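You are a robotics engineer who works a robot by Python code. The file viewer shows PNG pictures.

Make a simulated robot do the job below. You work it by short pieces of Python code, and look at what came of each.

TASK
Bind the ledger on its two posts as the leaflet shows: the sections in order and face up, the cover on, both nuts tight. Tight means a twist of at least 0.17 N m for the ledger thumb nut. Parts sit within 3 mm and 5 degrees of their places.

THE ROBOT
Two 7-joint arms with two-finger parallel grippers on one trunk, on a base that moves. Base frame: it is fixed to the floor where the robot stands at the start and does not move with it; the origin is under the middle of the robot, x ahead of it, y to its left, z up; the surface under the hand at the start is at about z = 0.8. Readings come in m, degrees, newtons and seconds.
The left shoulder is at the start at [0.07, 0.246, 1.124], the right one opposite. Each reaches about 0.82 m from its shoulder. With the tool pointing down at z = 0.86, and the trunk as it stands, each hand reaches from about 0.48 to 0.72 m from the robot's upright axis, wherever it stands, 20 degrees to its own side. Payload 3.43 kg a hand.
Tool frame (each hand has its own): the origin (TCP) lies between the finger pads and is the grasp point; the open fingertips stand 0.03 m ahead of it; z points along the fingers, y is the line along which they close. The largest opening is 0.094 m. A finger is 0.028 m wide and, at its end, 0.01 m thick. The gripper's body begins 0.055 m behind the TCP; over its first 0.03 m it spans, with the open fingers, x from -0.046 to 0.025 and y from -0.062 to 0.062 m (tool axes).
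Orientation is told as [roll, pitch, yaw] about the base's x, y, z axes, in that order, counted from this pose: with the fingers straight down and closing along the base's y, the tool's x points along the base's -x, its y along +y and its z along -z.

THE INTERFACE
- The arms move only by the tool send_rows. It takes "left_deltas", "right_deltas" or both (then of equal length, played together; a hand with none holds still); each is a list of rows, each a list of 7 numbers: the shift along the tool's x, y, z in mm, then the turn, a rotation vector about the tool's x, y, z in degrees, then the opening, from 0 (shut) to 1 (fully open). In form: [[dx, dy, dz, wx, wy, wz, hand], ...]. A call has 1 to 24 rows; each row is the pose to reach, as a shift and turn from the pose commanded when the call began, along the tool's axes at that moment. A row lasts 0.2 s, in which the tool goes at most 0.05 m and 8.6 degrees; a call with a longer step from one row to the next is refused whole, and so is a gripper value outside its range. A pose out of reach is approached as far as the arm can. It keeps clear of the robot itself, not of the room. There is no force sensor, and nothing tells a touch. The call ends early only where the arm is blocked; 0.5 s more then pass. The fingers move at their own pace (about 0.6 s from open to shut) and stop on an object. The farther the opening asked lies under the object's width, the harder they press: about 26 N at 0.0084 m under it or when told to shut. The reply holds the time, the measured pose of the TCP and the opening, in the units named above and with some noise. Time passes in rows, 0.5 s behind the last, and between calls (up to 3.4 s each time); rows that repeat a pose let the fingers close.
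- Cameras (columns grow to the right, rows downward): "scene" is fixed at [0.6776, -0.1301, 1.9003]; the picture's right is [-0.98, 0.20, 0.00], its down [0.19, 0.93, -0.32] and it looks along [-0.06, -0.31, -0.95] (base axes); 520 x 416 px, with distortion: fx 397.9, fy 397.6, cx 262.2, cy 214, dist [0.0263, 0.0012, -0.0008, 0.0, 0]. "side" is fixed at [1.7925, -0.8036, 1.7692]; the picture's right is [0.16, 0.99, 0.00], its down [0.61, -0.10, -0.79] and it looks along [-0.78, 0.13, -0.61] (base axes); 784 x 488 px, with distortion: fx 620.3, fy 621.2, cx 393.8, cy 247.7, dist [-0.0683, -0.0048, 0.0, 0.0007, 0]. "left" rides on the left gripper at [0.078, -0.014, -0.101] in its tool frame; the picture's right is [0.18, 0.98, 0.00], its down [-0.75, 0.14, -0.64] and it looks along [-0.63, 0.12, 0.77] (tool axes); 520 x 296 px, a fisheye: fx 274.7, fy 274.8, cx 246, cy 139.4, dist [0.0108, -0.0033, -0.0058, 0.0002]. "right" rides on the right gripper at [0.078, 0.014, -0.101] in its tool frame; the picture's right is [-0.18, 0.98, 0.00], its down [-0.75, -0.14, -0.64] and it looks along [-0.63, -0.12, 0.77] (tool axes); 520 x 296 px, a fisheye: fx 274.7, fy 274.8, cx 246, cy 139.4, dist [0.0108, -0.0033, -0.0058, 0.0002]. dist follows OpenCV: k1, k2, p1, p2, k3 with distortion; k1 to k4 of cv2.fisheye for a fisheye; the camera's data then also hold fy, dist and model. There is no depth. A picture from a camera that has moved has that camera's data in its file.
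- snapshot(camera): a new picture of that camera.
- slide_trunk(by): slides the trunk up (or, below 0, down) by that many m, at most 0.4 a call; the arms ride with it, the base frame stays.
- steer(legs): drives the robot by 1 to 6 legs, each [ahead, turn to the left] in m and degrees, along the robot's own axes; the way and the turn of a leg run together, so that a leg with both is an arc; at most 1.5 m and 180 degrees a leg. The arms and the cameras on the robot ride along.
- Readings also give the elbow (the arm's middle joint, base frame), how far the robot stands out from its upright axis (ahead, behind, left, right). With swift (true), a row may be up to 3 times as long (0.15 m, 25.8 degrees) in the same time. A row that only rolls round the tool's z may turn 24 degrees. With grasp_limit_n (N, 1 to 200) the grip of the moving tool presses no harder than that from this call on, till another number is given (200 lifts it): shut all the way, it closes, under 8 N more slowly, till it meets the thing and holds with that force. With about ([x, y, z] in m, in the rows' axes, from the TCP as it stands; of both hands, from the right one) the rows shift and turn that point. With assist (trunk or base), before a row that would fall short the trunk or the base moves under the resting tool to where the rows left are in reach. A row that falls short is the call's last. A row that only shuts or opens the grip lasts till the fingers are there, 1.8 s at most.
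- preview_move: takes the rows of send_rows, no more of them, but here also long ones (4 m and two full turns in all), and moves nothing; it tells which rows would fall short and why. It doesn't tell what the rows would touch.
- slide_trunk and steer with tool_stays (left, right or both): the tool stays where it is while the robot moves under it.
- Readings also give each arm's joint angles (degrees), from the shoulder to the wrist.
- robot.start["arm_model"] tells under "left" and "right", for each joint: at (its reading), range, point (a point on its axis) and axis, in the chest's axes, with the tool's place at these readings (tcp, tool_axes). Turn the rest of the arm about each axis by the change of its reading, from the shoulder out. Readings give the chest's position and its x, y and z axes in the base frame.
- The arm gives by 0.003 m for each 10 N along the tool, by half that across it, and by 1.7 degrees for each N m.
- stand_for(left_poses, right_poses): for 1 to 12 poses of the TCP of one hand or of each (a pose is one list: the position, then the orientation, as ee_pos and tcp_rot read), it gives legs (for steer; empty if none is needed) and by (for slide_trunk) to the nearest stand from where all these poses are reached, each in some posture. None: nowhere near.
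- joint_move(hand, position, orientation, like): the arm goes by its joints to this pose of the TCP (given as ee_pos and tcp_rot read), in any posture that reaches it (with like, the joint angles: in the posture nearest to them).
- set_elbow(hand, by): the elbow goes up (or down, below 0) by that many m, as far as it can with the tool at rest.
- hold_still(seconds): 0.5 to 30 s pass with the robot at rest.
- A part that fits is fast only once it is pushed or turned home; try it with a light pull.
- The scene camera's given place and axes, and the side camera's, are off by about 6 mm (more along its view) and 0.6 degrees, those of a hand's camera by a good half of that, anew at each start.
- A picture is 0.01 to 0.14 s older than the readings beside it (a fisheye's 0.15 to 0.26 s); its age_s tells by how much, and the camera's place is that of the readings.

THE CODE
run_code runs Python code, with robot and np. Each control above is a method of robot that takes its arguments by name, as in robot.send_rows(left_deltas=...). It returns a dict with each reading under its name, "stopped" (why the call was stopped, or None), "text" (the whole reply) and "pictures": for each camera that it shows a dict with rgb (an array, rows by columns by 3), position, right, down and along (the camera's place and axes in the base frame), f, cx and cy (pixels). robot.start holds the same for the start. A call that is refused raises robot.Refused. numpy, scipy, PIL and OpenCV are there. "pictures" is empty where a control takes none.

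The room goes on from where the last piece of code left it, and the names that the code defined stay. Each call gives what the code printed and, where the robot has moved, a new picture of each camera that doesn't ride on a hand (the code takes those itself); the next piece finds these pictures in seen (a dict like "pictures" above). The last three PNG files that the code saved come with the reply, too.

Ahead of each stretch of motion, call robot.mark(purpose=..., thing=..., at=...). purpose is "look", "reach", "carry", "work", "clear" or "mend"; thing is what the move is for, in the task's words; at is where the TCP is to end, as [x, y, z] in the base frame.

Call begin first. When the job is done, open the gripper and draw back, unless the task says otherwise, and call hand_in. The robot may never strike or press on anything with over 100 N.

Request:
begin()

```text
The code runs in /workdir/runs/start0.
clock: 0.0
left_ee_pos: [0.4161, -0.0827, 1.1155]
left_tcp_rot: [0.0, 0.2, 0.2]
left_gripper_width: 0.0939
left_joint angles: [130.0, 2.9, 76.4, 82.2, 98.2, 104.7, -139.8]
left_elbow: [0.2986, 0.2314, 1.3041]
right_ee_pos: [0.3027, -0.4111, 1.1294]
right_tcp_rot: [0.1, 0.0, 0.0]
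right_gripper_width: 0.0943
right_joint angles: [79.1, 101.1, 137.1, 124.4, 8.1, -163.4, 104.1]
right_elbow: [0.0383, -0.5346, 1.1513]
trunk travel left (down, up): [-0.704, 0.136]
robot x, y, heading: [0.0009, -0.0049, 0.1]
stands out: [0.476, 0.272, 0.309, 0.604]
chest position: [-0.0007, -0.0009, 1.1234]
chest axes: [[1.0, 0.0, -0.0001], [0.0, 1.0, 0.0002], [0.0001, -0.0002, 1.0]]
at 0 s; pictures: scene, side
```

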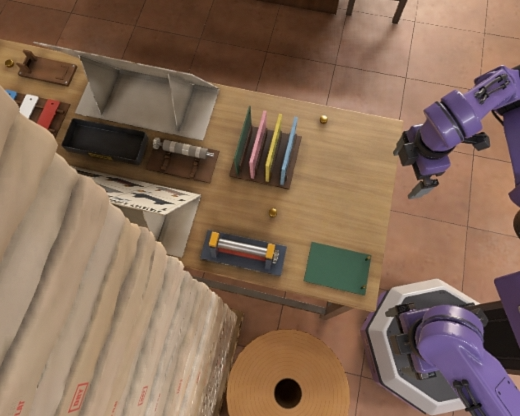

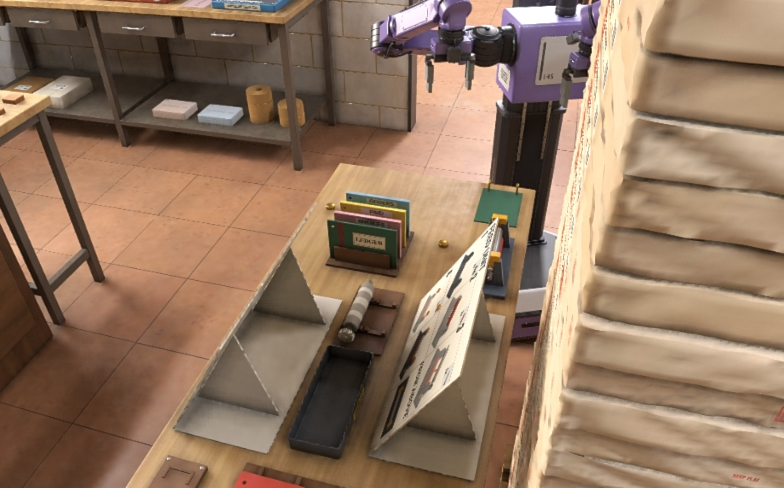

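```python
from PIL import Image
import cv2, json
print(robot.start.keys())
for k,v in robot.start.items():
    if k not in('pictures',): print(k, v if k!='text' else '')
P0=robot.start['pictures']
for c in P0:
    print(c,{k:v for k,v in P0[c].items() if k!='rgb'})
def save(img,name,s=1,box=None):
    im=Image.fromarray(img)
    if box: im=im.crop(box)
    if s!=1: im=im.resize((int(im.width*s),int(im.height*s)),Image.BICUBIC)
    im.save(name)
save(P0['scene']['rgb'],'a.png',4,(150,70,420,330))
save(P0['side']['rgb'],'b.png',4,(270,150,570,400))
r=robot.snapshot(camera='left');r2=robot.snapshot(camera='right')
print(r.keys())
L=r['pictures']['left'];R=r2['pictures']['right']
print({k:v for k,v in L.items() if k!='rgb'})
save(np.vstack([L['rgb'],R['rgb']]),'c.png',2)
```

```text
dict_keys(['stopped', 'text', 'clock', 'left_ee_pos', 'left_tcp_rot', 'left_gripper_width', 'left_joint angles', 'left_elbow', 'right_ee_pos', 'right_tcp_rot', 'right_gripper_width', 'right_joint angles', 'right_elbow', 'trunk travel left (down, up)', 'robot x, y, heading', 'stands out', 'chest position', 'chest axes', 'pictures', 'arm_model'])
stopped None
text 
clock 0.0
left_ee_pos [0.4161, -0.0827, 1.1155]
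left_tcp_rot [0.0, 0.2, 0.2]
left_gripper_width 0.0939
left_joint angles [130.0, 2.9, 76.4, 82.2, 98.2, 104.7, -139.8]
left_elbow [0.2986, 0.2314, 1.3041]
right_ee_pos [0.3027, -0.4111, 1.1294]
right_tcp_rot [0.1, 0.0, 0.0]
right_gripper_width 0.0943
right_joint angles [79.1, 101.1, 137.1, 124.4, 8.1, -163.4, 104.1]
right_elbow [0.0383, -0.5346, 1.1513]
trunk travel left (down, up) [-0.704, 0.136]
robot x, y, heading [0.0009, -0.0049, 0.1]
stands out [0.476, 0.272, 0.309, 0.604]
chest position [-0.0007, -0.0009, 1.1234]
chest axes [[1.0, 0.0, -0.0001], [0.0, 1.0, 0.0002], [0.0001, -0.0002, 1.0]]
arm_model {'left': {'at': [130.02, 2.86, 76.44, 82.18, 98.16, 104.67, -139.75], 'range': [[-66.0, 170.0], [-23.0, 147.0], [-147.0, 147.0], [2.0, 144.0], [-164.0, 164.0], [-164.0, 164.0], [-172.0, 172.0]], 'point': [[0.0699, 0.1773, 0.0], [0.0699, 0.2465, 0.0], [0.1363, 0.2509, 0.0558], [0.2969, 0.2322, 0.1816], [0.3497, 0.1354, 0.1947], [0.4157, -0.0819, 0.1812], [0.4157, -0.0819, 0.1262]], 'axis': [[0.0, -1.0, 0.0002], [-0.6431, 0.0002, 0.7657], [-0.7648, -0.05, -0.6423], [0.6163, 0.2341, -0.752], [-0.2903, 0.9551, 0.0594], [0.5581, 0.6622, 0.5001], [-0.0007, 0.0007, 1.0]], 'slides': [False, False, False, False, False, False, False], 'tcp': [0.4158, -0.082, -0.0088], 'tool_axes': [[-1.0, -0.0016, -0.0007], [-0.0016, 1.0, -0.0007], [0.0007, -0.0007, -1.0]]}, 'right': {'at': [79.15, 101.1, 137.06, 124.43, 8.14, -163.39, 104.08], 'range': [[-66.0, 170.0], [-23.0, 147.0], [-147.0, 147.0], [2.0, 144.0], [-164.0, 164.0], [-164.0, 164.0], [-172.0, 172.0]], 'point': [[0.0699, -0.1768, 0.0001], [0.0699, -0.246, 0.0001], [0.0535, -0.3313, 0.0033], [0.0387, -0.534, 0.0283], [0.129, -0.5124, 0.0893], [0.3023, -0.4108, 0.1959], [0.3023, -0.4108, 0.1409]], 'axis': [[0.0, -1.0, 0.0002], [-0.1882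, -0.0002, -0.9821], [-0.1891, -0.9813, 0.0365], [-0.5774, 0.1411, 0.8042], [0.7621, 0.4467, 0.4687], [0.8402, 0.2107, -0.4997], [0.0006, -0.0003, -1.0]], 'slides': [False, False, False, False, False, False, False], 'tcp': [0.3024, -0.4109, 0.0059], 'tool_axes': [[-1.0, -0.0003, -0.0006], [-0.0003, 1.0, -0.0003], [0.0006, -0.0003, -1.0]]}}
scene {'position': array([ 0.6776, -0.1301,  1.9003]), 'right': array([-0.9797,  0.2007,  0.    ]), 'down': array([ 0.1905,  0.9297, -0.3151]), 'along': array([-0.0632, -0.3087, -0.949 ]), 'f': 397.9, 'cx': 262.2, 'cy': 214.0, 'fy': 397.6, 'dist': array([ 0.0263,  0.0012, -0.0008,  0.    ,  0.    ]), 'model': 'radial', 'age_s': 0.052}
right {'position': array([ 0.2243, -0.3972,  1.2283]), 'right': array([ 0.1845,  0.9829, -0.0012]), 'down': array([ 0.753 , -0.1405,  0.6428]), 'along': array([ 0.6316, -0.1195, -0.7661]), 'f': 274.7, 'cx': 246.0, 'cy': 139.4, 'fy': 274.8, 'dist': array([ 0.0108, -0.0033, -0.0058,  0.0002]), 'model': 'fisheye', 'age_s': 0.177}
left {'position': array([ 0.3392, -0.0963,  1.2136]), 'right': array([-0.1848,  0.9827, -0.0014]), 'down': array([0.7539, 0.1427, 0.6413]), 'along': array([ 0.6304,  0.1175, -0.7673]), 'f': 274.7, 'cx': 246.0, 'cy': 139.4, 'fy': 274.8, 'dist': array([ 0.0108, -0.0033, -0.0058,  0.0002]), 'model': 'fisheye', 'age_s': 0.262}
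side {'position': array([ 1.7925, -0.8036,  1.7692]), 'right': array([0.1623, 0.9867, 0.    ]), 'down': array([ 0.6057, -0.0996, -0.7894]), 'along': array([-0.7789,  0.1281, -0.6139]), 'f': 620.3, 'cx': 393.8, 'cy': 247.7, 'fy': 621.2, 'dist': array([-0.0683, -0.0048,  0.    ,  0.0007,  0.    ]), 'model': 'radial', 'age_s': 0.065}
dict_keys(['stopped', 'text', 'taken', 'pictures'])
{'position': array([ 0.3392, -0.0963,  1.2136]), 'right': array([-0.1848,  0.9827, -0.0014]), 'down': array([0.7539, 0.1427, 0.6413]), 'along': array([ 0.6304,  0.1175, -0.7673]), 'f': 274.7, 'cx': 246.0, 'cy': 139.4, 'fy': 274.8, 'dist': array([ 0.0108, -0.0033, -0.0058,  0.0002]), 'model': 'fisheye', 'age_s': 0.262}
at 0 s; pictures: a.png, b.png, c.png
```

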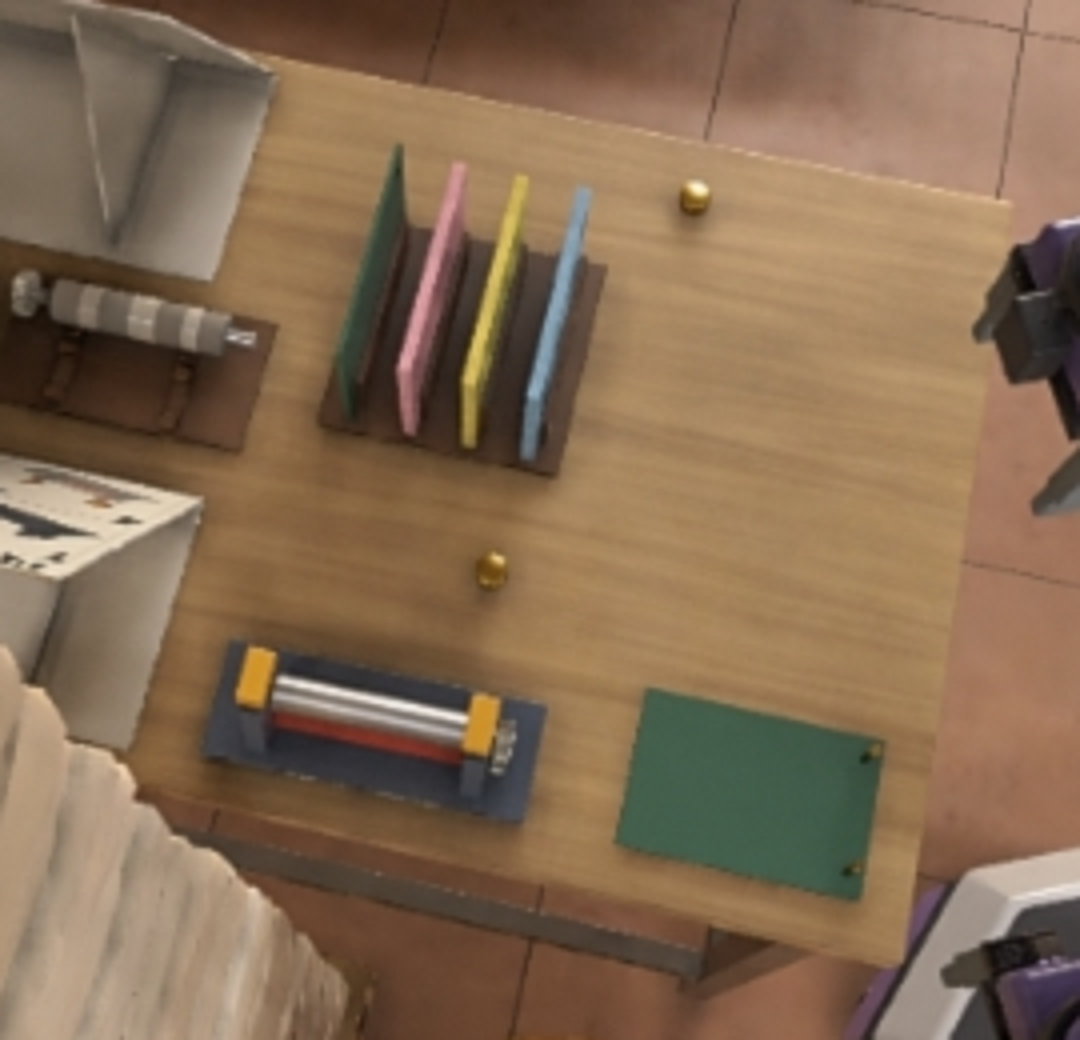

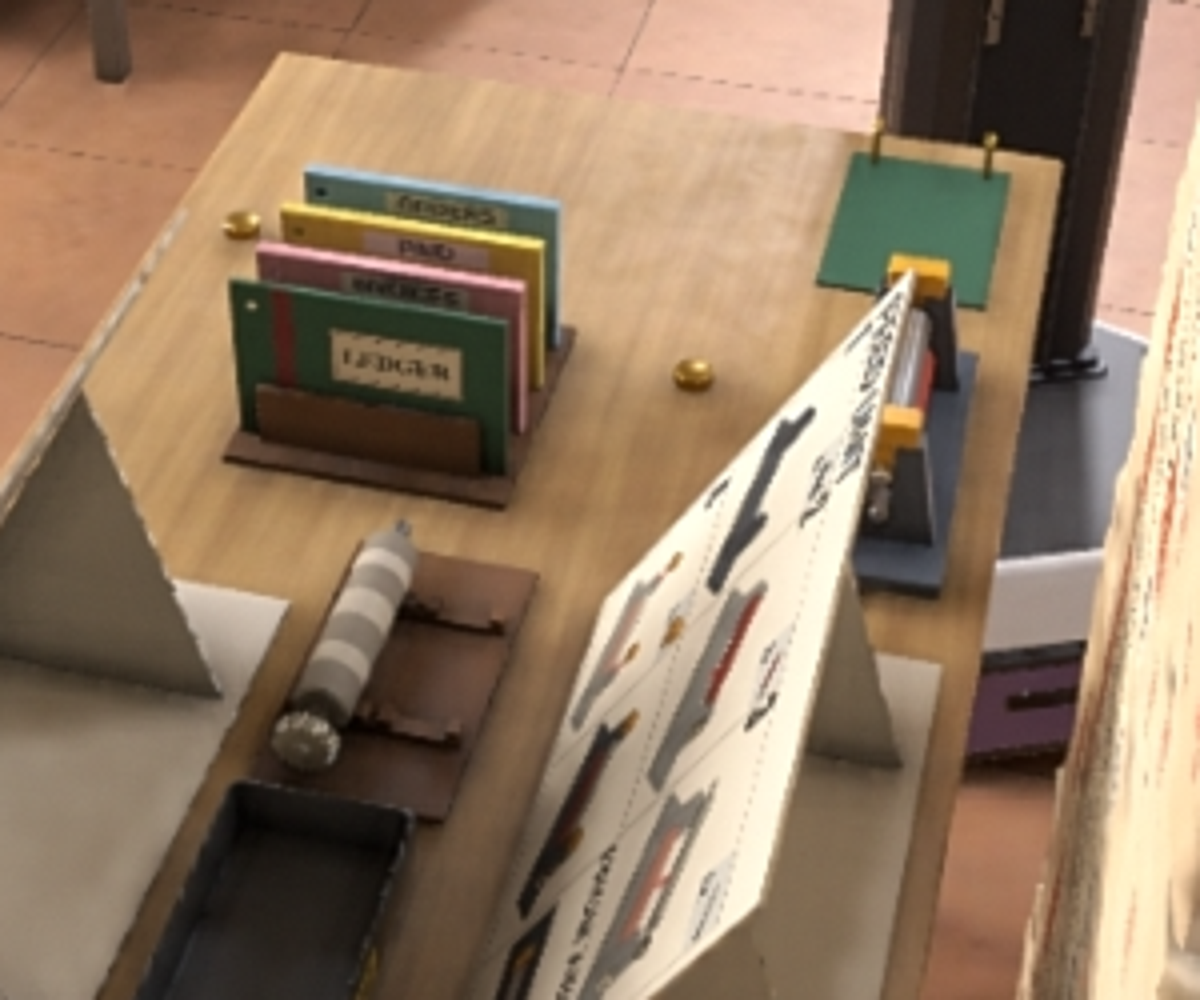

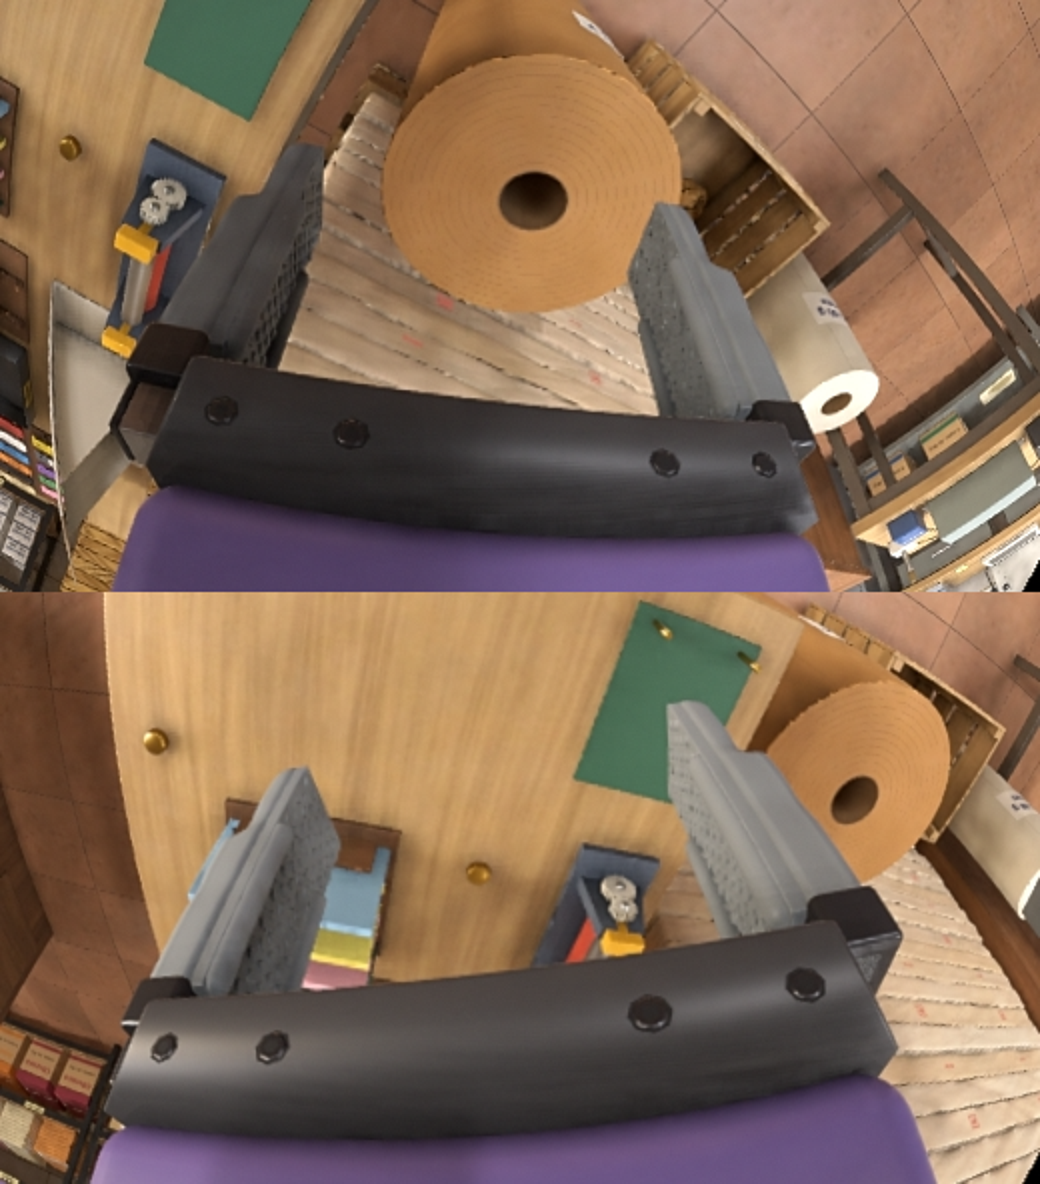

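```python
from scipy.spatial.transform import Rotation as Rot
np.set_printoptions(precision=4,suppress=True)
def camR(c): return np.array([c['right'],c['down'],c['along']],float)
def proj(c,X):
    X=np.atleast_2d(np.array(X,float)); q=(X-c['position'])@camR(c).T
    d=c['dist']
    if c['model']=='fisheye':
        r=np.hypot(q[:,0],q[:,1])+1e-12; th=np.arctan2(r,q[:,2])
        td=th*(1+d[0]*th**2+d[1]*th**4+d[2]*th**6+d[3]*th**8)
        x=q[:,0]/r*td;y=q[:,1]/r*td
    else:
        a=q[:,0]/q[:,2];b=q[:,1]/q[:,2];r2=a*a+b*b
        k=1+d[0]*r2+d[1]*r2**2+d[4]*r2**3
        x=a*k+2*d[2]*a*b+d[3]*(r2+2*a*a);y=b*k+d[2]*(r2+2*b*b)+2*d[3]*a*b
    return np.c_[x*c['f']+c['cx'],y*c['fy']+c['cy']]
def ray(c,uv):
    K=np.array([[c['f'],0,c['cx']],[0,c['fy'],c['cy']],[0,0,1.]])
    u,v=uv
    if c['model']=='fisheye':
        x=(u-c['cx'])/c['f'];y=(v-c['cy'])/c['fy'];td=np.hypot(x,y)+1e-12;th=td;d=c['dist']
        for i in range(30):
            th=td/(1+d[0]*th**2+d[1]*th**4+d[2]*th**6+d[3]*th**8)
        q=np.array([x/td*np.sin(th),y/td*np.sin(th),np.cos(th)])
    else:
        p=cv2.undistortPoints(np.array([[[u,v]]],float),K,np.array(c['dist'],float))[0,0]
        q=np.array([p[0],p[1],1.]);q/=np.linalg.norm(q)
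    w=camR(c).T@q
    return w/np.linalg.norm(w)
def onz(c,uv,z):
    d=ray(c,uv);return c['position']+d*(z-c['position'][2])/d[2]
def tri(obs):
    A=np.zeros((3,3));b=np.zeros(3)
    for c,uv in obs:
        d=ray(c,uv);M=np.eye(3)-np.outer(d,d);A+=M;b+=M@c['position']
    X=np.linalg.solve(A,b)
    return X,[np.round(proj(c,X)[0]-uv,1) for c,uv in obs]
def plane_view(c,O,U,V,w,h,res=0.001):
    uu,vv=np.meshgrid(np.arange(int(w/res))*res,np.arange(int(h/res))*res)
    X=np.array(O)+uu.reshape(-1,1)*np.array(U)+vv.reshape(-1,1)*np.array(V)
    p=proj(c,X).astype(np.float32)
    return cv2.remap(c['rgb'],p[:,0].reshape(uu.shape),p[:,1].reshape(uu.shape),cv2.INTER_CUBIC)
S=P0['scene'];D=P0['side']
sa=lambda x,y:(150+(x+.5)/4-.5,70+(y+.5)/4-.5)
sb=lambda x,y:(270+(x+.5)/4-.5,150+(y+.5)/4-.5)
rr=lambda x,y:((x+.5)/2-.5,(y-592+.5)/2-.5)
ll=lambda x,y:((x+.5)/2-.5,(y+.5)/2-.5)
print('nut1',tri([(S,sa(695,197)),(D,sb(241,224)),(R,rr(155,741))]))
print('nut2',tri([(S,sa(491,569)),(D,sb(693,374)),(R,rr(478,873)),(L,ll(69,147))]))
print('board c1',tri([(S,sa(648,688)),(D,sb(817,284)),(R,rr(574,778)),(L,ll(145,63))]))
print('board c2',tri([(S,sa(615,842)),(D,sb(986,306)),(L,ll(249,120))]))
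print('board c3',tri([(S,sa(886,741)),(D,sb(853,153)),(R,rr(641,602))]))
print('board c4',tri([(S,sa(860,900)),(D,sb(1010,172)),(R,rr(761,647))]))
print('table c',tri([(S,sa(1011,203)),(D,sb(281,53))]),tri([(S,sa(903,962)),(D,sb(1060,158))]))
print('blue top',tri([(S,sa(584,188)),(D,sb(305,168))]),tri([(S,sa(535,400)),(D,sb(560,203))]))
print('green top',tri([(S,sa(399,145)),(D,sb(230,280))]),tri([(S,sa(340,365)),(D,sb(507,320))]))
save(P0['scene']['rgb'],'a.png',4,(0,20,260,280))
save(P0['side']['rgb'],'b.png',3,(120,200,540,488))
```

```text
nut1 (array([ 0.3547, -0.7496,  0.808 ]), [array([0.2, 1.4]), array([-1.1, -0.4]), array([-0.5,  0.7])])
nut2 (array([ 0.5768, -0.4787,  0.8083]), [array([-0.2,  2.4]), array([-0.6,  0.5]), array([0. , 2.6]), array([-1.9, -2.9])])
board c1 (array([ 0.4869, -0.372 ,  0.804 ]), [array([-0.6,  2.1]), array([-0.4,  0.3]), array([0.1, 3.1]), array([-1.8, -4.3])])
board c2 (array([ 0.5362, -0.2701,  0.8107]), [array([-0.7,  2.1]), array([-0.3, -0.2]), array([-2.5, -1.4])])
board c3 (array([ 0.33  , -0.3032,  0.8045]), [array([0.4, 1.3]), array([-0.6, -0.3]), array([-1.3,  0.9])])
board c4 (array([ 0.3771, -0.2008,  0.8062]), [array([1.2, 1.3]), array([-0.8,  0.1]), array([-0.9,  1.6])])
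table c (array([ 0.1136, -0.6991,  0.802 ]), [array([-0.3,  1. ]), array([-0.8, -0.6])]) (array([ 0.3638, -0.158 ,  0.8064]), [array([-0.2,  0.7]), array([-0.7, -0.2])])
blue top (array([ 0.4634, -0.7106,  0.9195]), [array([-0.3,  1.1]), array([-1. , -0.7])]) (array([ 0.5323, -0.5586,  0.9207]), [array([-0.2,  0.8]), array([-0.8, -0.4])])
green top (array([ 0.5849, -0.7675,  0.9244]), [array([-0.3,  1.2]), array([-1.2, -0.8])]) (array([ 0.6552, -0.6106,  0.9248]), [array([-0.,  0.]), array([-0.,  0.])])
at 0 s; pictures: a.png, b.png
```

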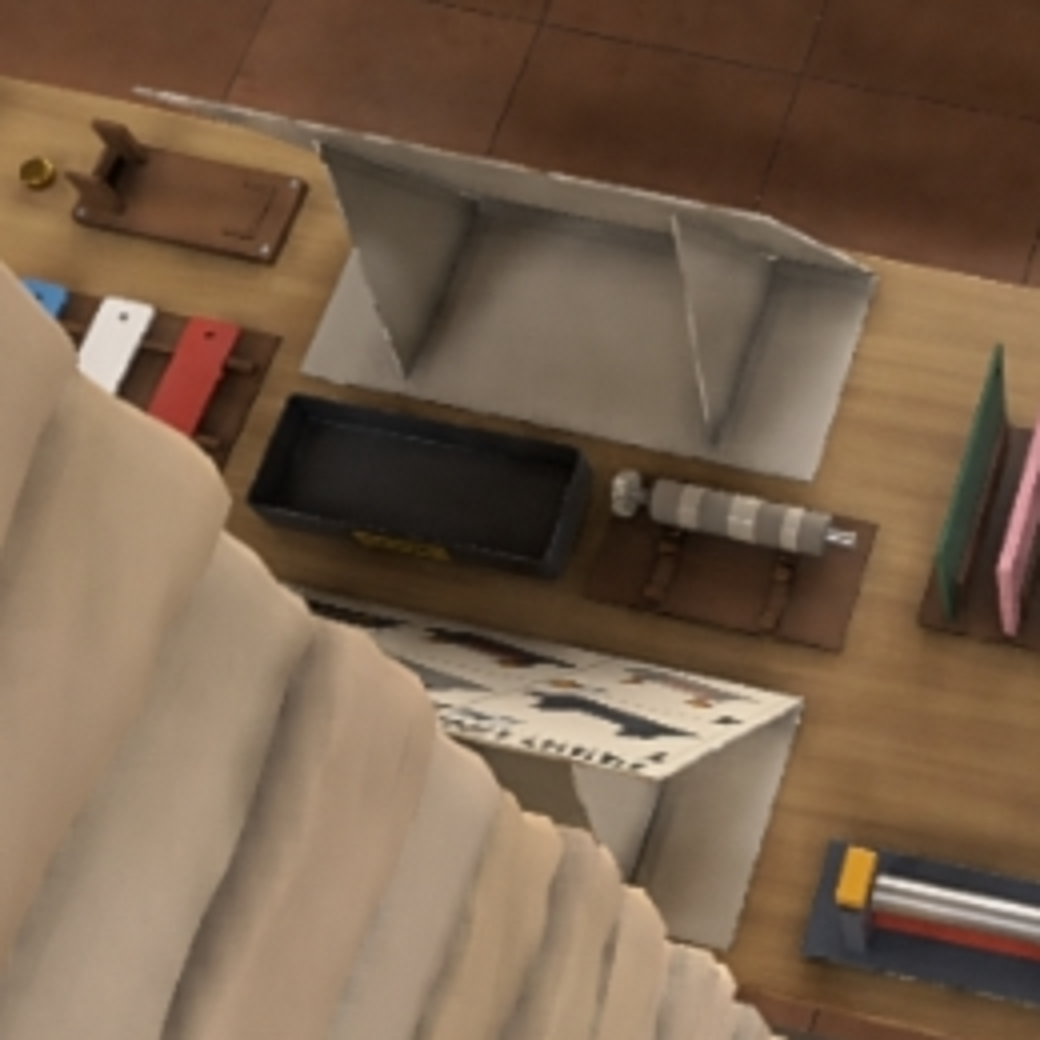

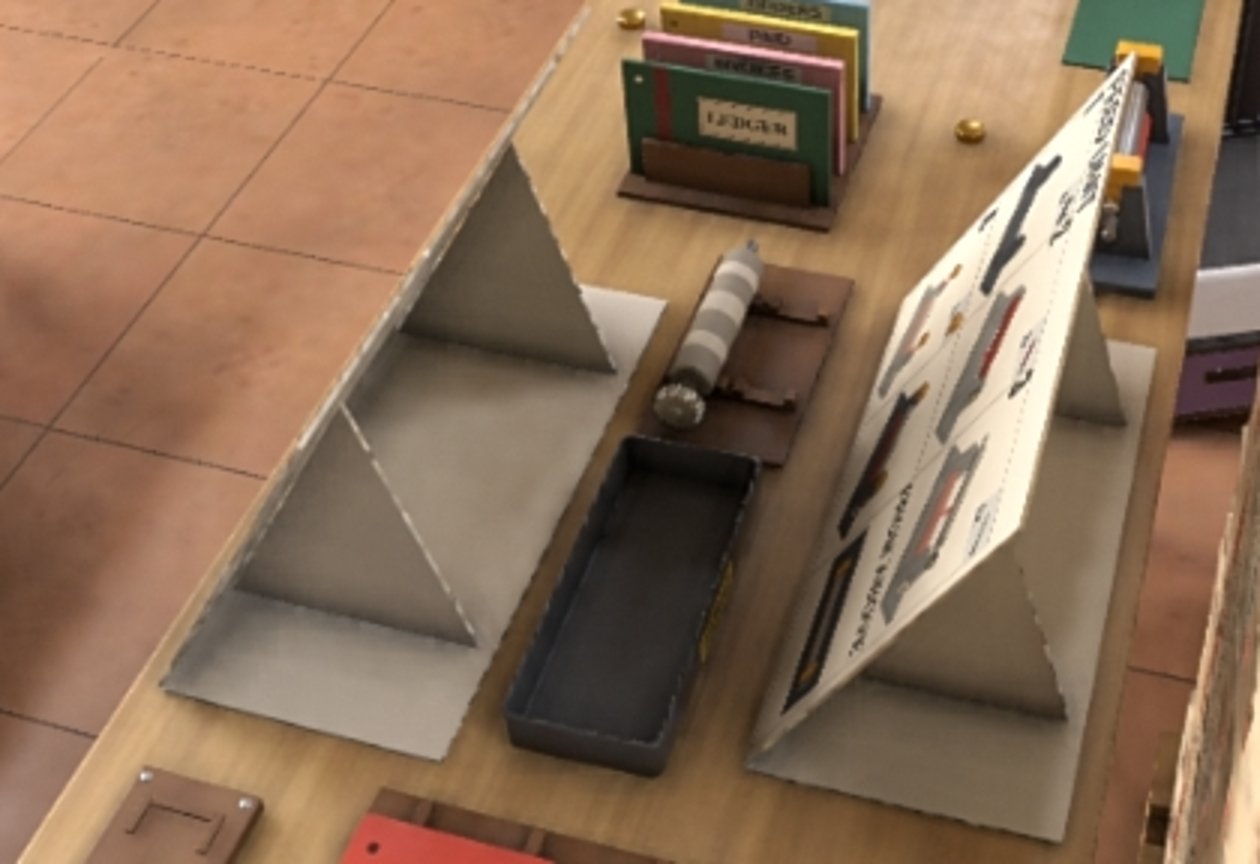

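```python
from PIL import ImageDraw
def topview(c,z,x0,x1,y0,y1,res,name,grid=0.2):
    # image right = +x, image up = +y
    img=plane_view(c,[x0,y1,z],[1,0,0],[0,-1,0],x1-x0,y1-y0,res)
    im=Image.fromarray(img);d=ImageDraw.Draw(im)
    for x in np.arange(np.ceil(x0/grid)*grid,x1,grid):
        d.line([((x-x0)/res,0),((x-x0)/res,im.height)],fill=(0,255,255));d.text(((x-x0)/res+2,2),'%.1f'%x,fill=(255,255,0))
    for y in np.arange(np.ceil(y0/grid)*grid,y1,grid):
        d.line([(0,(y1-y)/res),(im.width,(y1-y)/res)],fill=(0,255,255));d.text((2,(y1-y)/res+2),'%.1f'%y,fill=(255,255,0))
    im.save(name)
topview(D,0.8,-0.2,1.6,-1.6,0.2,0.002,'a.png')
topview(D,0.0,-2.0,1.6,-2.8,0.8,0.004,'b.png',0.4)
topview(S,0.0,-1.0,2.0,-2.2,0.6,0.003,'c.png',0.2)
```

```text
at 0 s; pictures: a.png, b.png, c.png
```

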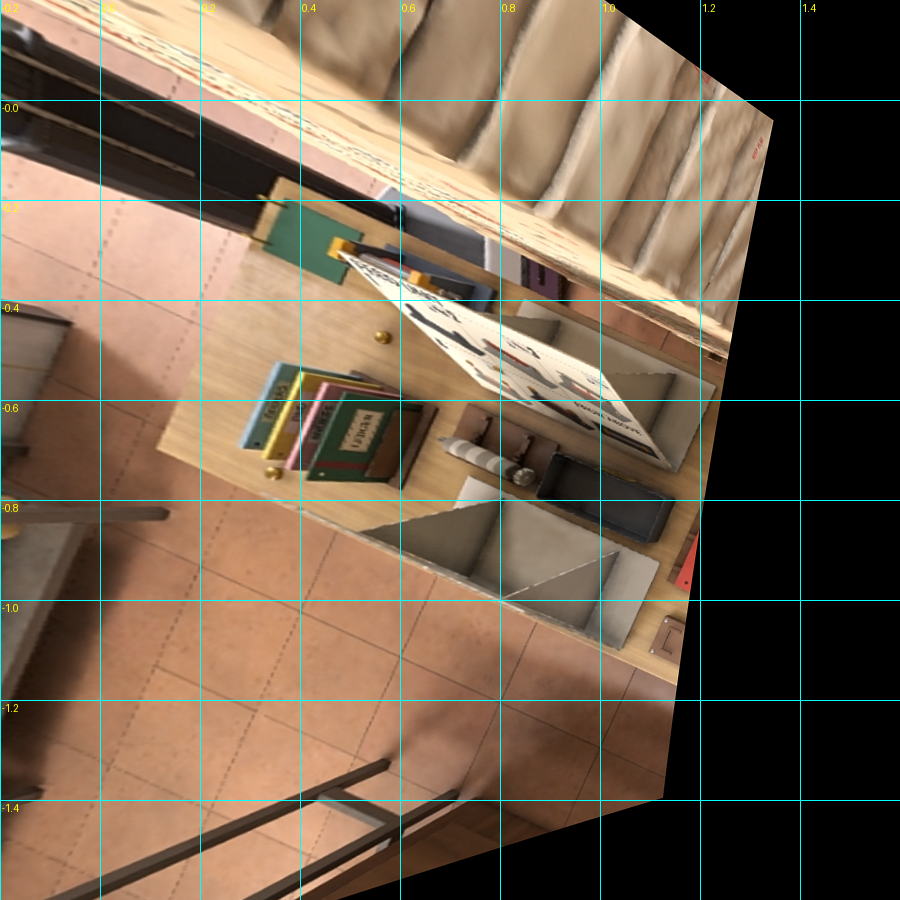

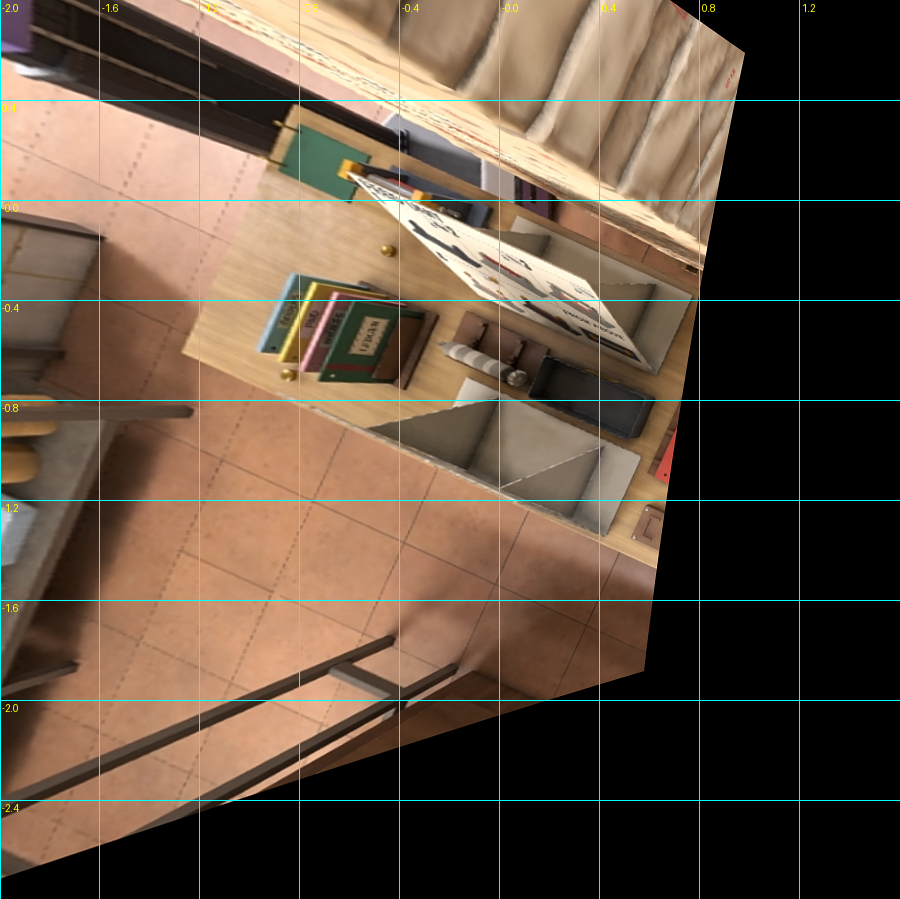

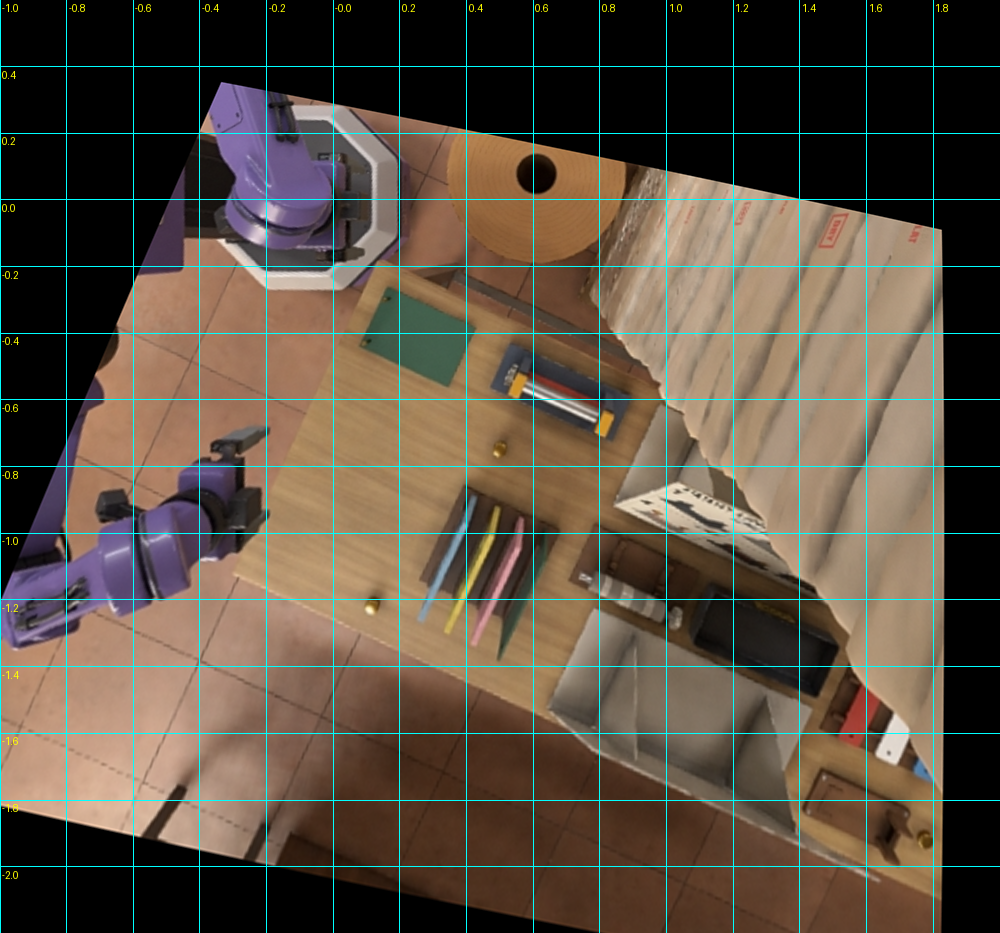

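```python
from scipy.optimize import least_squares
TH=np.radians(-24.8)
TO=np.array([0.1136,-0.6991,0]);TR=Rot.from_euler('z',TH).as_matrix()
def W(p): return TO+TR@np.array(p,float)      # table -> world
def T(p): return (np.array(p,float)-TO)@TR
R0=np.diag([-1.,1,-1])
def rpy2R(r): return Rot.from_euler('xyz',r,degrees=True).as_matrix()@R0
def R2rpy(Rm): return Rot.from_matrix(Rm@R0.T).as_euler('xyz',degrees=True)
def axesR(z,x):
    z=np.array(z,float);z/=np.linalg.norm(z);x=np.array(x,float);x=x-z*(x@z);x/=np.linalg.norm(x)
    return np.c_[x,np.cross(z,x),z]
AM=robot.start['arm_model']
def rotm(a,t):
    K=np.array([[0,-a[2],a[1]],[a[2],0,-a[0]],[-a[1],a[0],0]]);return np.eye(3)+np.sin(t)*K+(1-np.cos(t))*K@K
AMn={h:dict(at=np.array(AM[h]['at']),pt=np.array(AM[h]['point']),ax=np.array([np.array(a)/np.linalg.norm(a) for a in AM[h]['axis']]),rg=np.array(AM[h]['range']),tcp=np.array(AM[h]['tcp']),Rt=np.array(AM[h]['tool_axes']).T) for h in AM}
def fk(h,q,full=False):
    m=AMn[h];Rm=np.eye(3);t=np.zeros(3);pts=[];axs=[]
    for i in range(7):
        pts.append(Rm@m['pt'][i]+t);axs.append(Rm@m['ax'][i])
        Ri=rotm(m['ax'][i],np.radians(q[i]-m['at'][i]));ti=m['pt'][i]-Ri@m['pt'][i]
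        t=Rm@ti+t;Rm=Rm@Ri
    p=Rm@m['tcp']+t;Rt=Rm@m['Rt']
    return (p,Rt,np.array(pts),np.array(axs)) if full else (p,Rt)
def ik(h,p,Rt,q0,it=80,margin=3):
    m=AMn[h];q=np.array(q0,float);lo=m['rg'][:,0]+margin;hi=m['rg'][:,1]-margin
    for k in range(it):
        pp,RR,pts,axs=fk(h,q,True)
        e=np.r_[p-pp,0.2*Rot.from_matrix(Rt@RR.T).as_rotvec()]
        if np.linalg.norm(e)<2e-4: break
        J=np.vstack([np.cross(axs,pp-pts).T,0.2*axs.T])
        act=np.ones(7)
        for _ in range(3):
            Jw=J*act
            dq=Jw.T@np.linalg.solve(Jw@Jw.T+2e-4*np.eye(6),e)
            bad=((q>=hi)&(dq>0))|((q<=lo)&(dq<0))
            if not bad.any():break
            act[bad]=0
        dq=np.degrees(dq);s=min(1,15/np.abs(dq).max())
        q=np.clip(q+dq*s,lo,hi)
    return q,np.linalg.norm(e)
def to_chest(p_t,R_t,stand):
    # stand=(u,v,heading rel. table,chest z)
    Rc=Rot.from_euler('z',stand[2],degrees=True).as_matrix()
    return Rc.T@(np.array(p_t)-np.array([stand[0],stand[1],stand[3]])),Rc.T@R_t
rng=np.random.default_rng(0)
def ikall(h,p,Rt,n=25):
    m=AMn[h];out=[]
    for i in range(n):
        q,e=ik(h,p,Rt,rng.uniform(m['rg'][:,0],m['rg'][:,1]))
        if e<5e-4: out.append(q)
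    return out
for nm,p in dict(nut1=[0.3547,-0.7496,0.808],nut2=[0.5768,-0.4787,0.8083],c1=[0.4869,-0.372,0.804],c2=[0.5362,-0.2701,0.81],c3=[0.33,-0.3032,0.8045],c4=[0.3771,-0.2008,0.806],robot=[0,0,0]).items(): print(nm,T(p))
print('posts top',[T(tri(o)[0]) for o in ([(S,sa(876,749)),(D,sb(878,122)),(R,rr(667,633))],[(S,sa(858,868)),(D,sb(991,139)),(R,rr(755,667))])])
print('posts base',[T(tri(o)[0]) for o in ([(S,sa(864,758)),(D,sb(876,162)),(R,rr(657,624))],[(S,sa(847,869)),(D,sb(988,176)),(R,rr(741,656))])])
s2=lambda x,y:((x+.5)/4-.5,20+(y+.5)/4-.5)
d2=lambda x,y:(120+(x+.5)/3-.5,200+(y+.5)/3-.5)
print('leaflet base',T(onz(S,s2(877,272),0.803)),T(onz(S,s2(811,479),0.803)),T(onz(S,s2(301,371),0.803)),T(onz(D,d2(163,688),0.803)))
print('leaflet top',tri([(S,s2(768,215)),(D,d2(590,5))]),T(tri([(S,s2(768,215)),(D,d2(590,5))])[0]),T(tri([(S,s2(135,91)),(D,d2(298,443))])[0]))
print('leaflet2 top',T(tri([(S,s2(665,778)),(D,d2(1133,55))])[0]))
for h in AMn:
    p,Rt,pts,axs=fk(h,AMn[h]['at'],True);print(h,np.linalg.norm(pts[3]-pts[1]),np.linalg.norm(pts[5]-pts[3]),np.linalg.norm(p-pts[5]))
save(L['rgb'],'a.png',6,(0,110,110,296))
save(D['rgb'],'b.png',3,(0,0,420,340))
```

```text
nut1 [0.24   0.0553 0.808 ]
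nut2 [0.328  0.3944 0.8083]
c1 [0.2017 0.4535 0.804 ]
c2 [0.2037 0.5667 0.81  ]
c3 [0.0304 0.4502 0.8045]
c4 [0.0302 0.5629 0.806 ]
robot [-0.3964  0.587   0.    ]
posts top [array([0.0425, 0.4666, 0.8397]), array([0.0424, 0.5473, 0.8384])]
posts base [array([0.0434, 0.4676, 0.8078]), array([0.0434, 0.5468, 0.8094])]
leaflet base [0.5918 0.0108 0.803 ] [0.5925 0.2039 0.803 ] [1.0079 0.2052 0.803 ] [1.0102 0.0294 0.803 ]
leaflet top (array([ 0.7214, -0.7913,  1.0688]), [array([-0.3,  1.7]), array([-1.6, -1.2])]) [0.5904 0.1713 1.0688] [1.0068 0.1717 1.0647]
leaflet2 top [0.5445 0.5355 1.0631]
left 0.2910533456258491 0.33581603594825543 0.19000005263157166
right 0.29105442789966285 0.3357870753915344 0.19000005263157166
at 0 s; pictures: a.png, b.png
```

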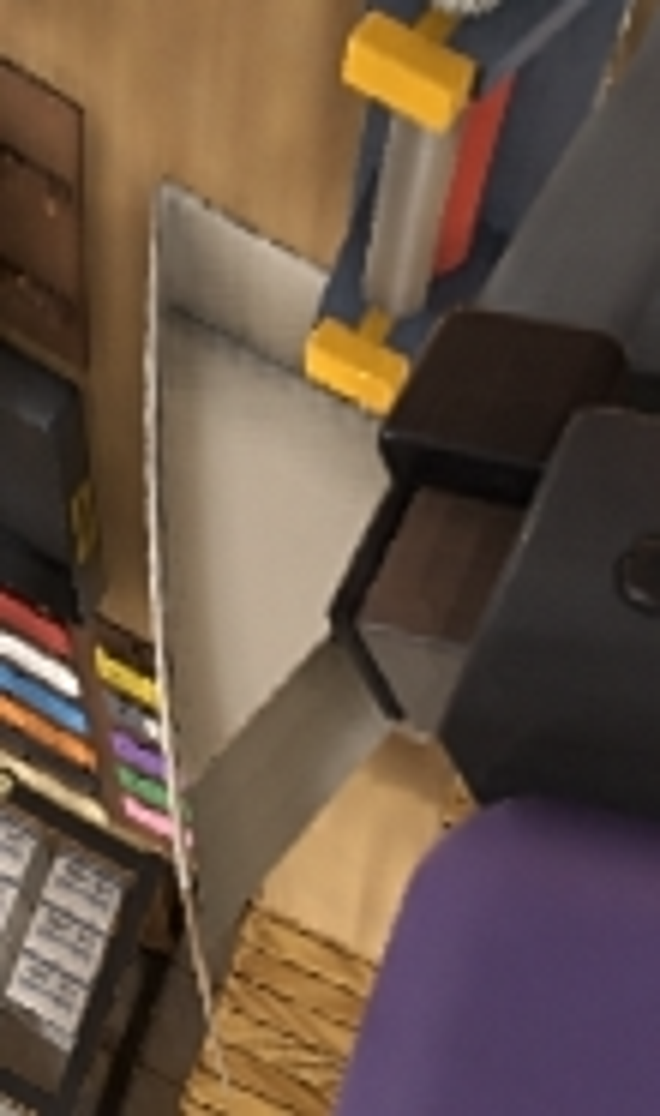

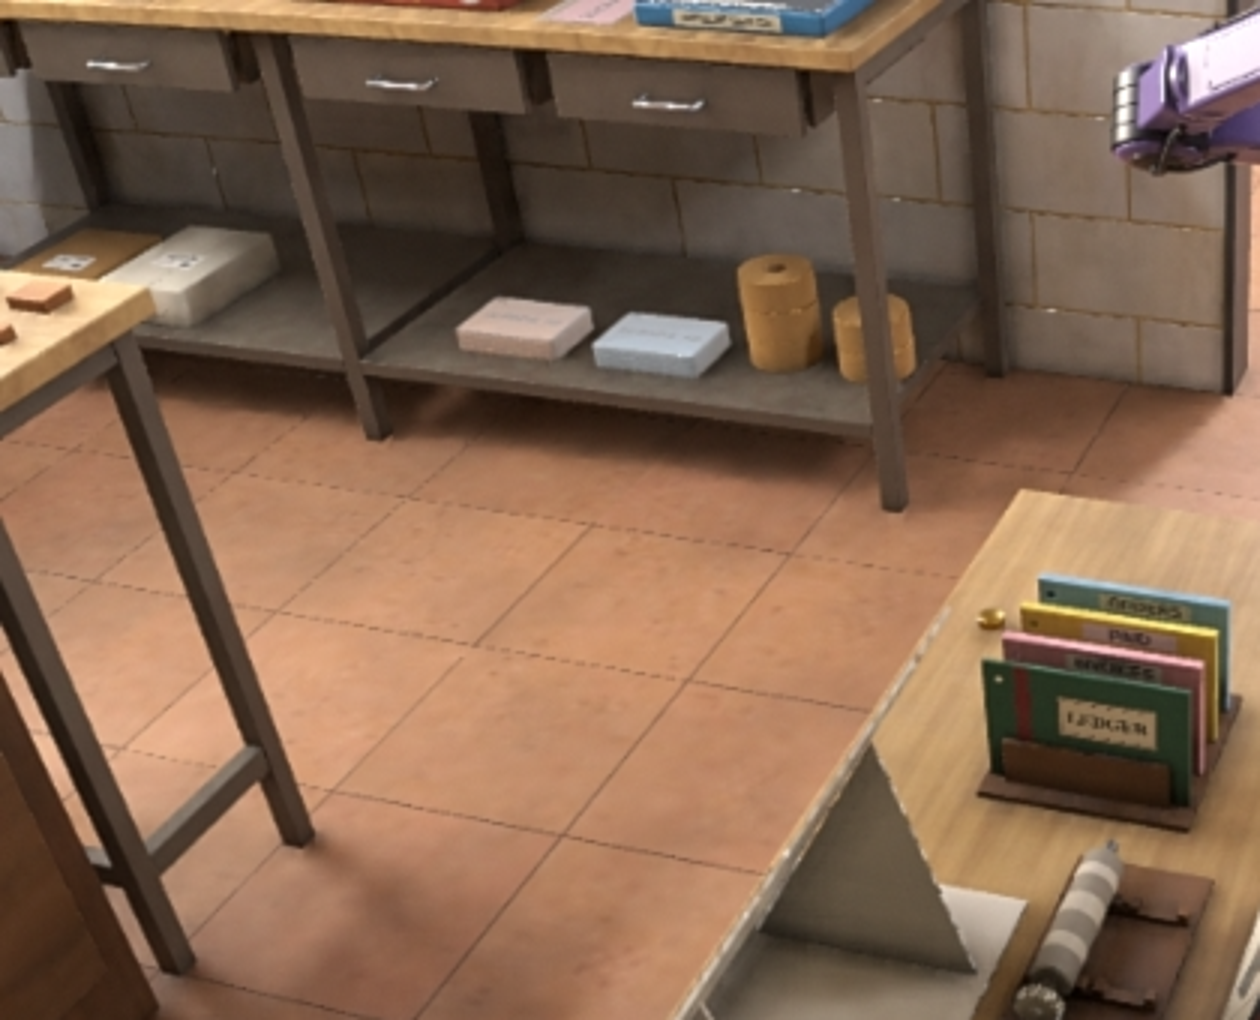

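```python
import itertools,time
U=np.array([1.,0,0]);V=np.array([0,1.,0]);Z=np.array([0,0,1.])
def margin(h,q):
    rg=AMn[h]['rg'];return np.minimum(q-rg[:,0],rg[:,1]-q).min()
def best(h,p,Rt,stand,n=8):
    pc,Rc=to_chest(p,Rt,stand)
    w=pc-0.19*Rc[:,2]; sh=AMn[h]['pt'][1]
    if np.linalg.norm(w-sh)>0.622: return None
    s=ikall(h,pc,Rc,n)
    if not s: return None
    return max(s,key=lambda q:margin(h,q))
t0=time.time()
for stand in [(-0.35,0.3,-30,1.1),(-0.35,0.3,-45,1.1),(-0.35,0.35,-60,1.1),(-0.35,0.45,-45,1.1),(-0.35,0.45,-20,1.1),(-0.35,0.5,0,1.1)]:
    print(stand)
    for nm,h,p,Rt in [('blue x-v','left',(0.321,0.25,0.93),axesR(-Z,-V)),('blue x+v','left',(0.321,0.25,0.93),axesR(-Z,V)),
                      ('green x-v','left',(0.456,0.25,0.93),axesR(-Z,-V)),('green x+v','left',(0.456,0.25,0.93),axesR(-Z,V)),
                      ('place x-u','left',(0.14,0.575,0.83),axesR(-V,-U)),('place x+u','left',(0.14,0.575,0.83),axesR(-V,U)),
                      ('L post','left',(0.043,0.547,0.87),axesR(-Z,-U)),
                      ('R post','right',(0.043,0.547,0.87),axesR(-Z,-U)),('R nut1','right',(0.24,0.055,0.835),axesR(-Z,-U))]:
        q=best(h,p,Rt,stand)
        print('   ',nm,None if q is None else (np.round(q),round(margin(h,q))))
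print(time.time()-t0)
```

```text
(-0.35, 0.3, -30, 1.1)
    blue x-v (array([ 92.,  44.,  91.,  73.,  54., 113., -68.]), 51)
    blue x+v (array([ 96.,  44.,  83.,  73.,  60., 108., 114.]), 56)
    green x-v None
    green x+v None
    place x-u (array([  52.,  101.,   68.,   86.,   56., -108.,  -24.]), 46)
code4:39: RuntimeWarning: divide by zero encountered in scalar divide
  dq=np.degrees(dq);s=min(1,15/np.abs(dq).max())
    place x+u (array([ 127.,   67.,  -37.,   86.,   97., -130.,  149.]), 23)
    L post None
    R post None
    R nut1 None
(-0.35, 0.3, -45, 1.1)
    blue x-v (array([128.,  68.,  46.,  91.,  73.,  98., -58.]), 42)
    blue x+v (array([ 104.,   73.,   76.,   91.,  -51., -109.,    8.]), 53)
    green x-v (array([116.,  29.,  -5.,  39.,  18., -88., 135.]), 37)
    green x+v (array([116.,  30.,  -2.,  39.,  14., -88., -44.]), 37)
    place x-u (array([  26.,  104.,   62.,   82.,   91., -135.,  -28.]), 29)
    place x+u (array([ -35.,  103.,  108.,   82.,  117., -153.,  158.]), 11)
    L post None
    R post None
    R nut1 None
(-0.35, 0.35, -60, 1.1)
    blue x-v (array([ 143.,   94.,   42.,   99.,  -52., -118., -164.]), 8)
    blue x+v (array([ 91.,  92.,  92.,  99.,  53., 114., 118.]), 45)
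    green x-v (array([136.,  52.,  -2.,  55., 121.,  84., -84.]), 34)
    green x+v (array([102.,  73.,  76.,  55.,  59., 110.,  96.]), 53)
    place x-u (array([ -46.,    6., -101.,   84.,   14., -149.,   52.]), 15)
    place x+u (array([  55.,  112.,   24.,   84.,   97., -142.,  151.]), 21)
    L post None
    R post None
    R nut1 None
(-0.35, 0.45, -45, 1.1)
    blue x-v (array([128.,  20.,  13.,  67., 133.,  75., -62.]), 31)
    blue x+v (array([ 77.,  43., 116.,  67.,  29., 127., 110.]), 31)
    green x-v None
    green x+v None
    place x-u (array([ 129.,   62.,  -47.,  106.,  108., -126.,  -50.]), 38)
    place x+u (array([ 22., 108.,  82., 106.,  71., -97., 131.]), 38)
    L post None
    R post None
    R nut1 None
(-0.35, 0.45, -20, 1.1)
    blue x-v None
    blue x+v None
    green x-v None
    green x+v None
    place x-u (array([ 16.,  82., 123., 100.,  30., -69., -27.]), 24)
    place x+u (array([ 114.,   47.,   -6.,  100., -148.,  100., -110.]), 16)
    L post (array([162., -16.,   2., 141.,  45., -28.,  -1.]), 3)
    R post None
    R nut1 None
(-0.35, 0.5, 0, 1.1)
    blue x-v None
    blue x+v None
    green x-v None
    green x+v None
    place x-u (array([ 102.,   15.,   12.,   85., -135.,   96.,   81.]), 29)
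    place x+u (array([ 99.,  25.,  23.,  85.,  86., -84., 138.]), 34)
    L post (array([144.,  -3.,  34., 116., -20., -41.,  66.]), 20)
    R post (array([  73.,   13.,   99.,  103.,  -63., -121.,  129.]), 36)
    R nut1 (array([115.,  40.,  24.,  64., -26., -71.,  19.]), 55)
10.751714706420898
at 0 s; pictures: none, as the robot has not moved
```

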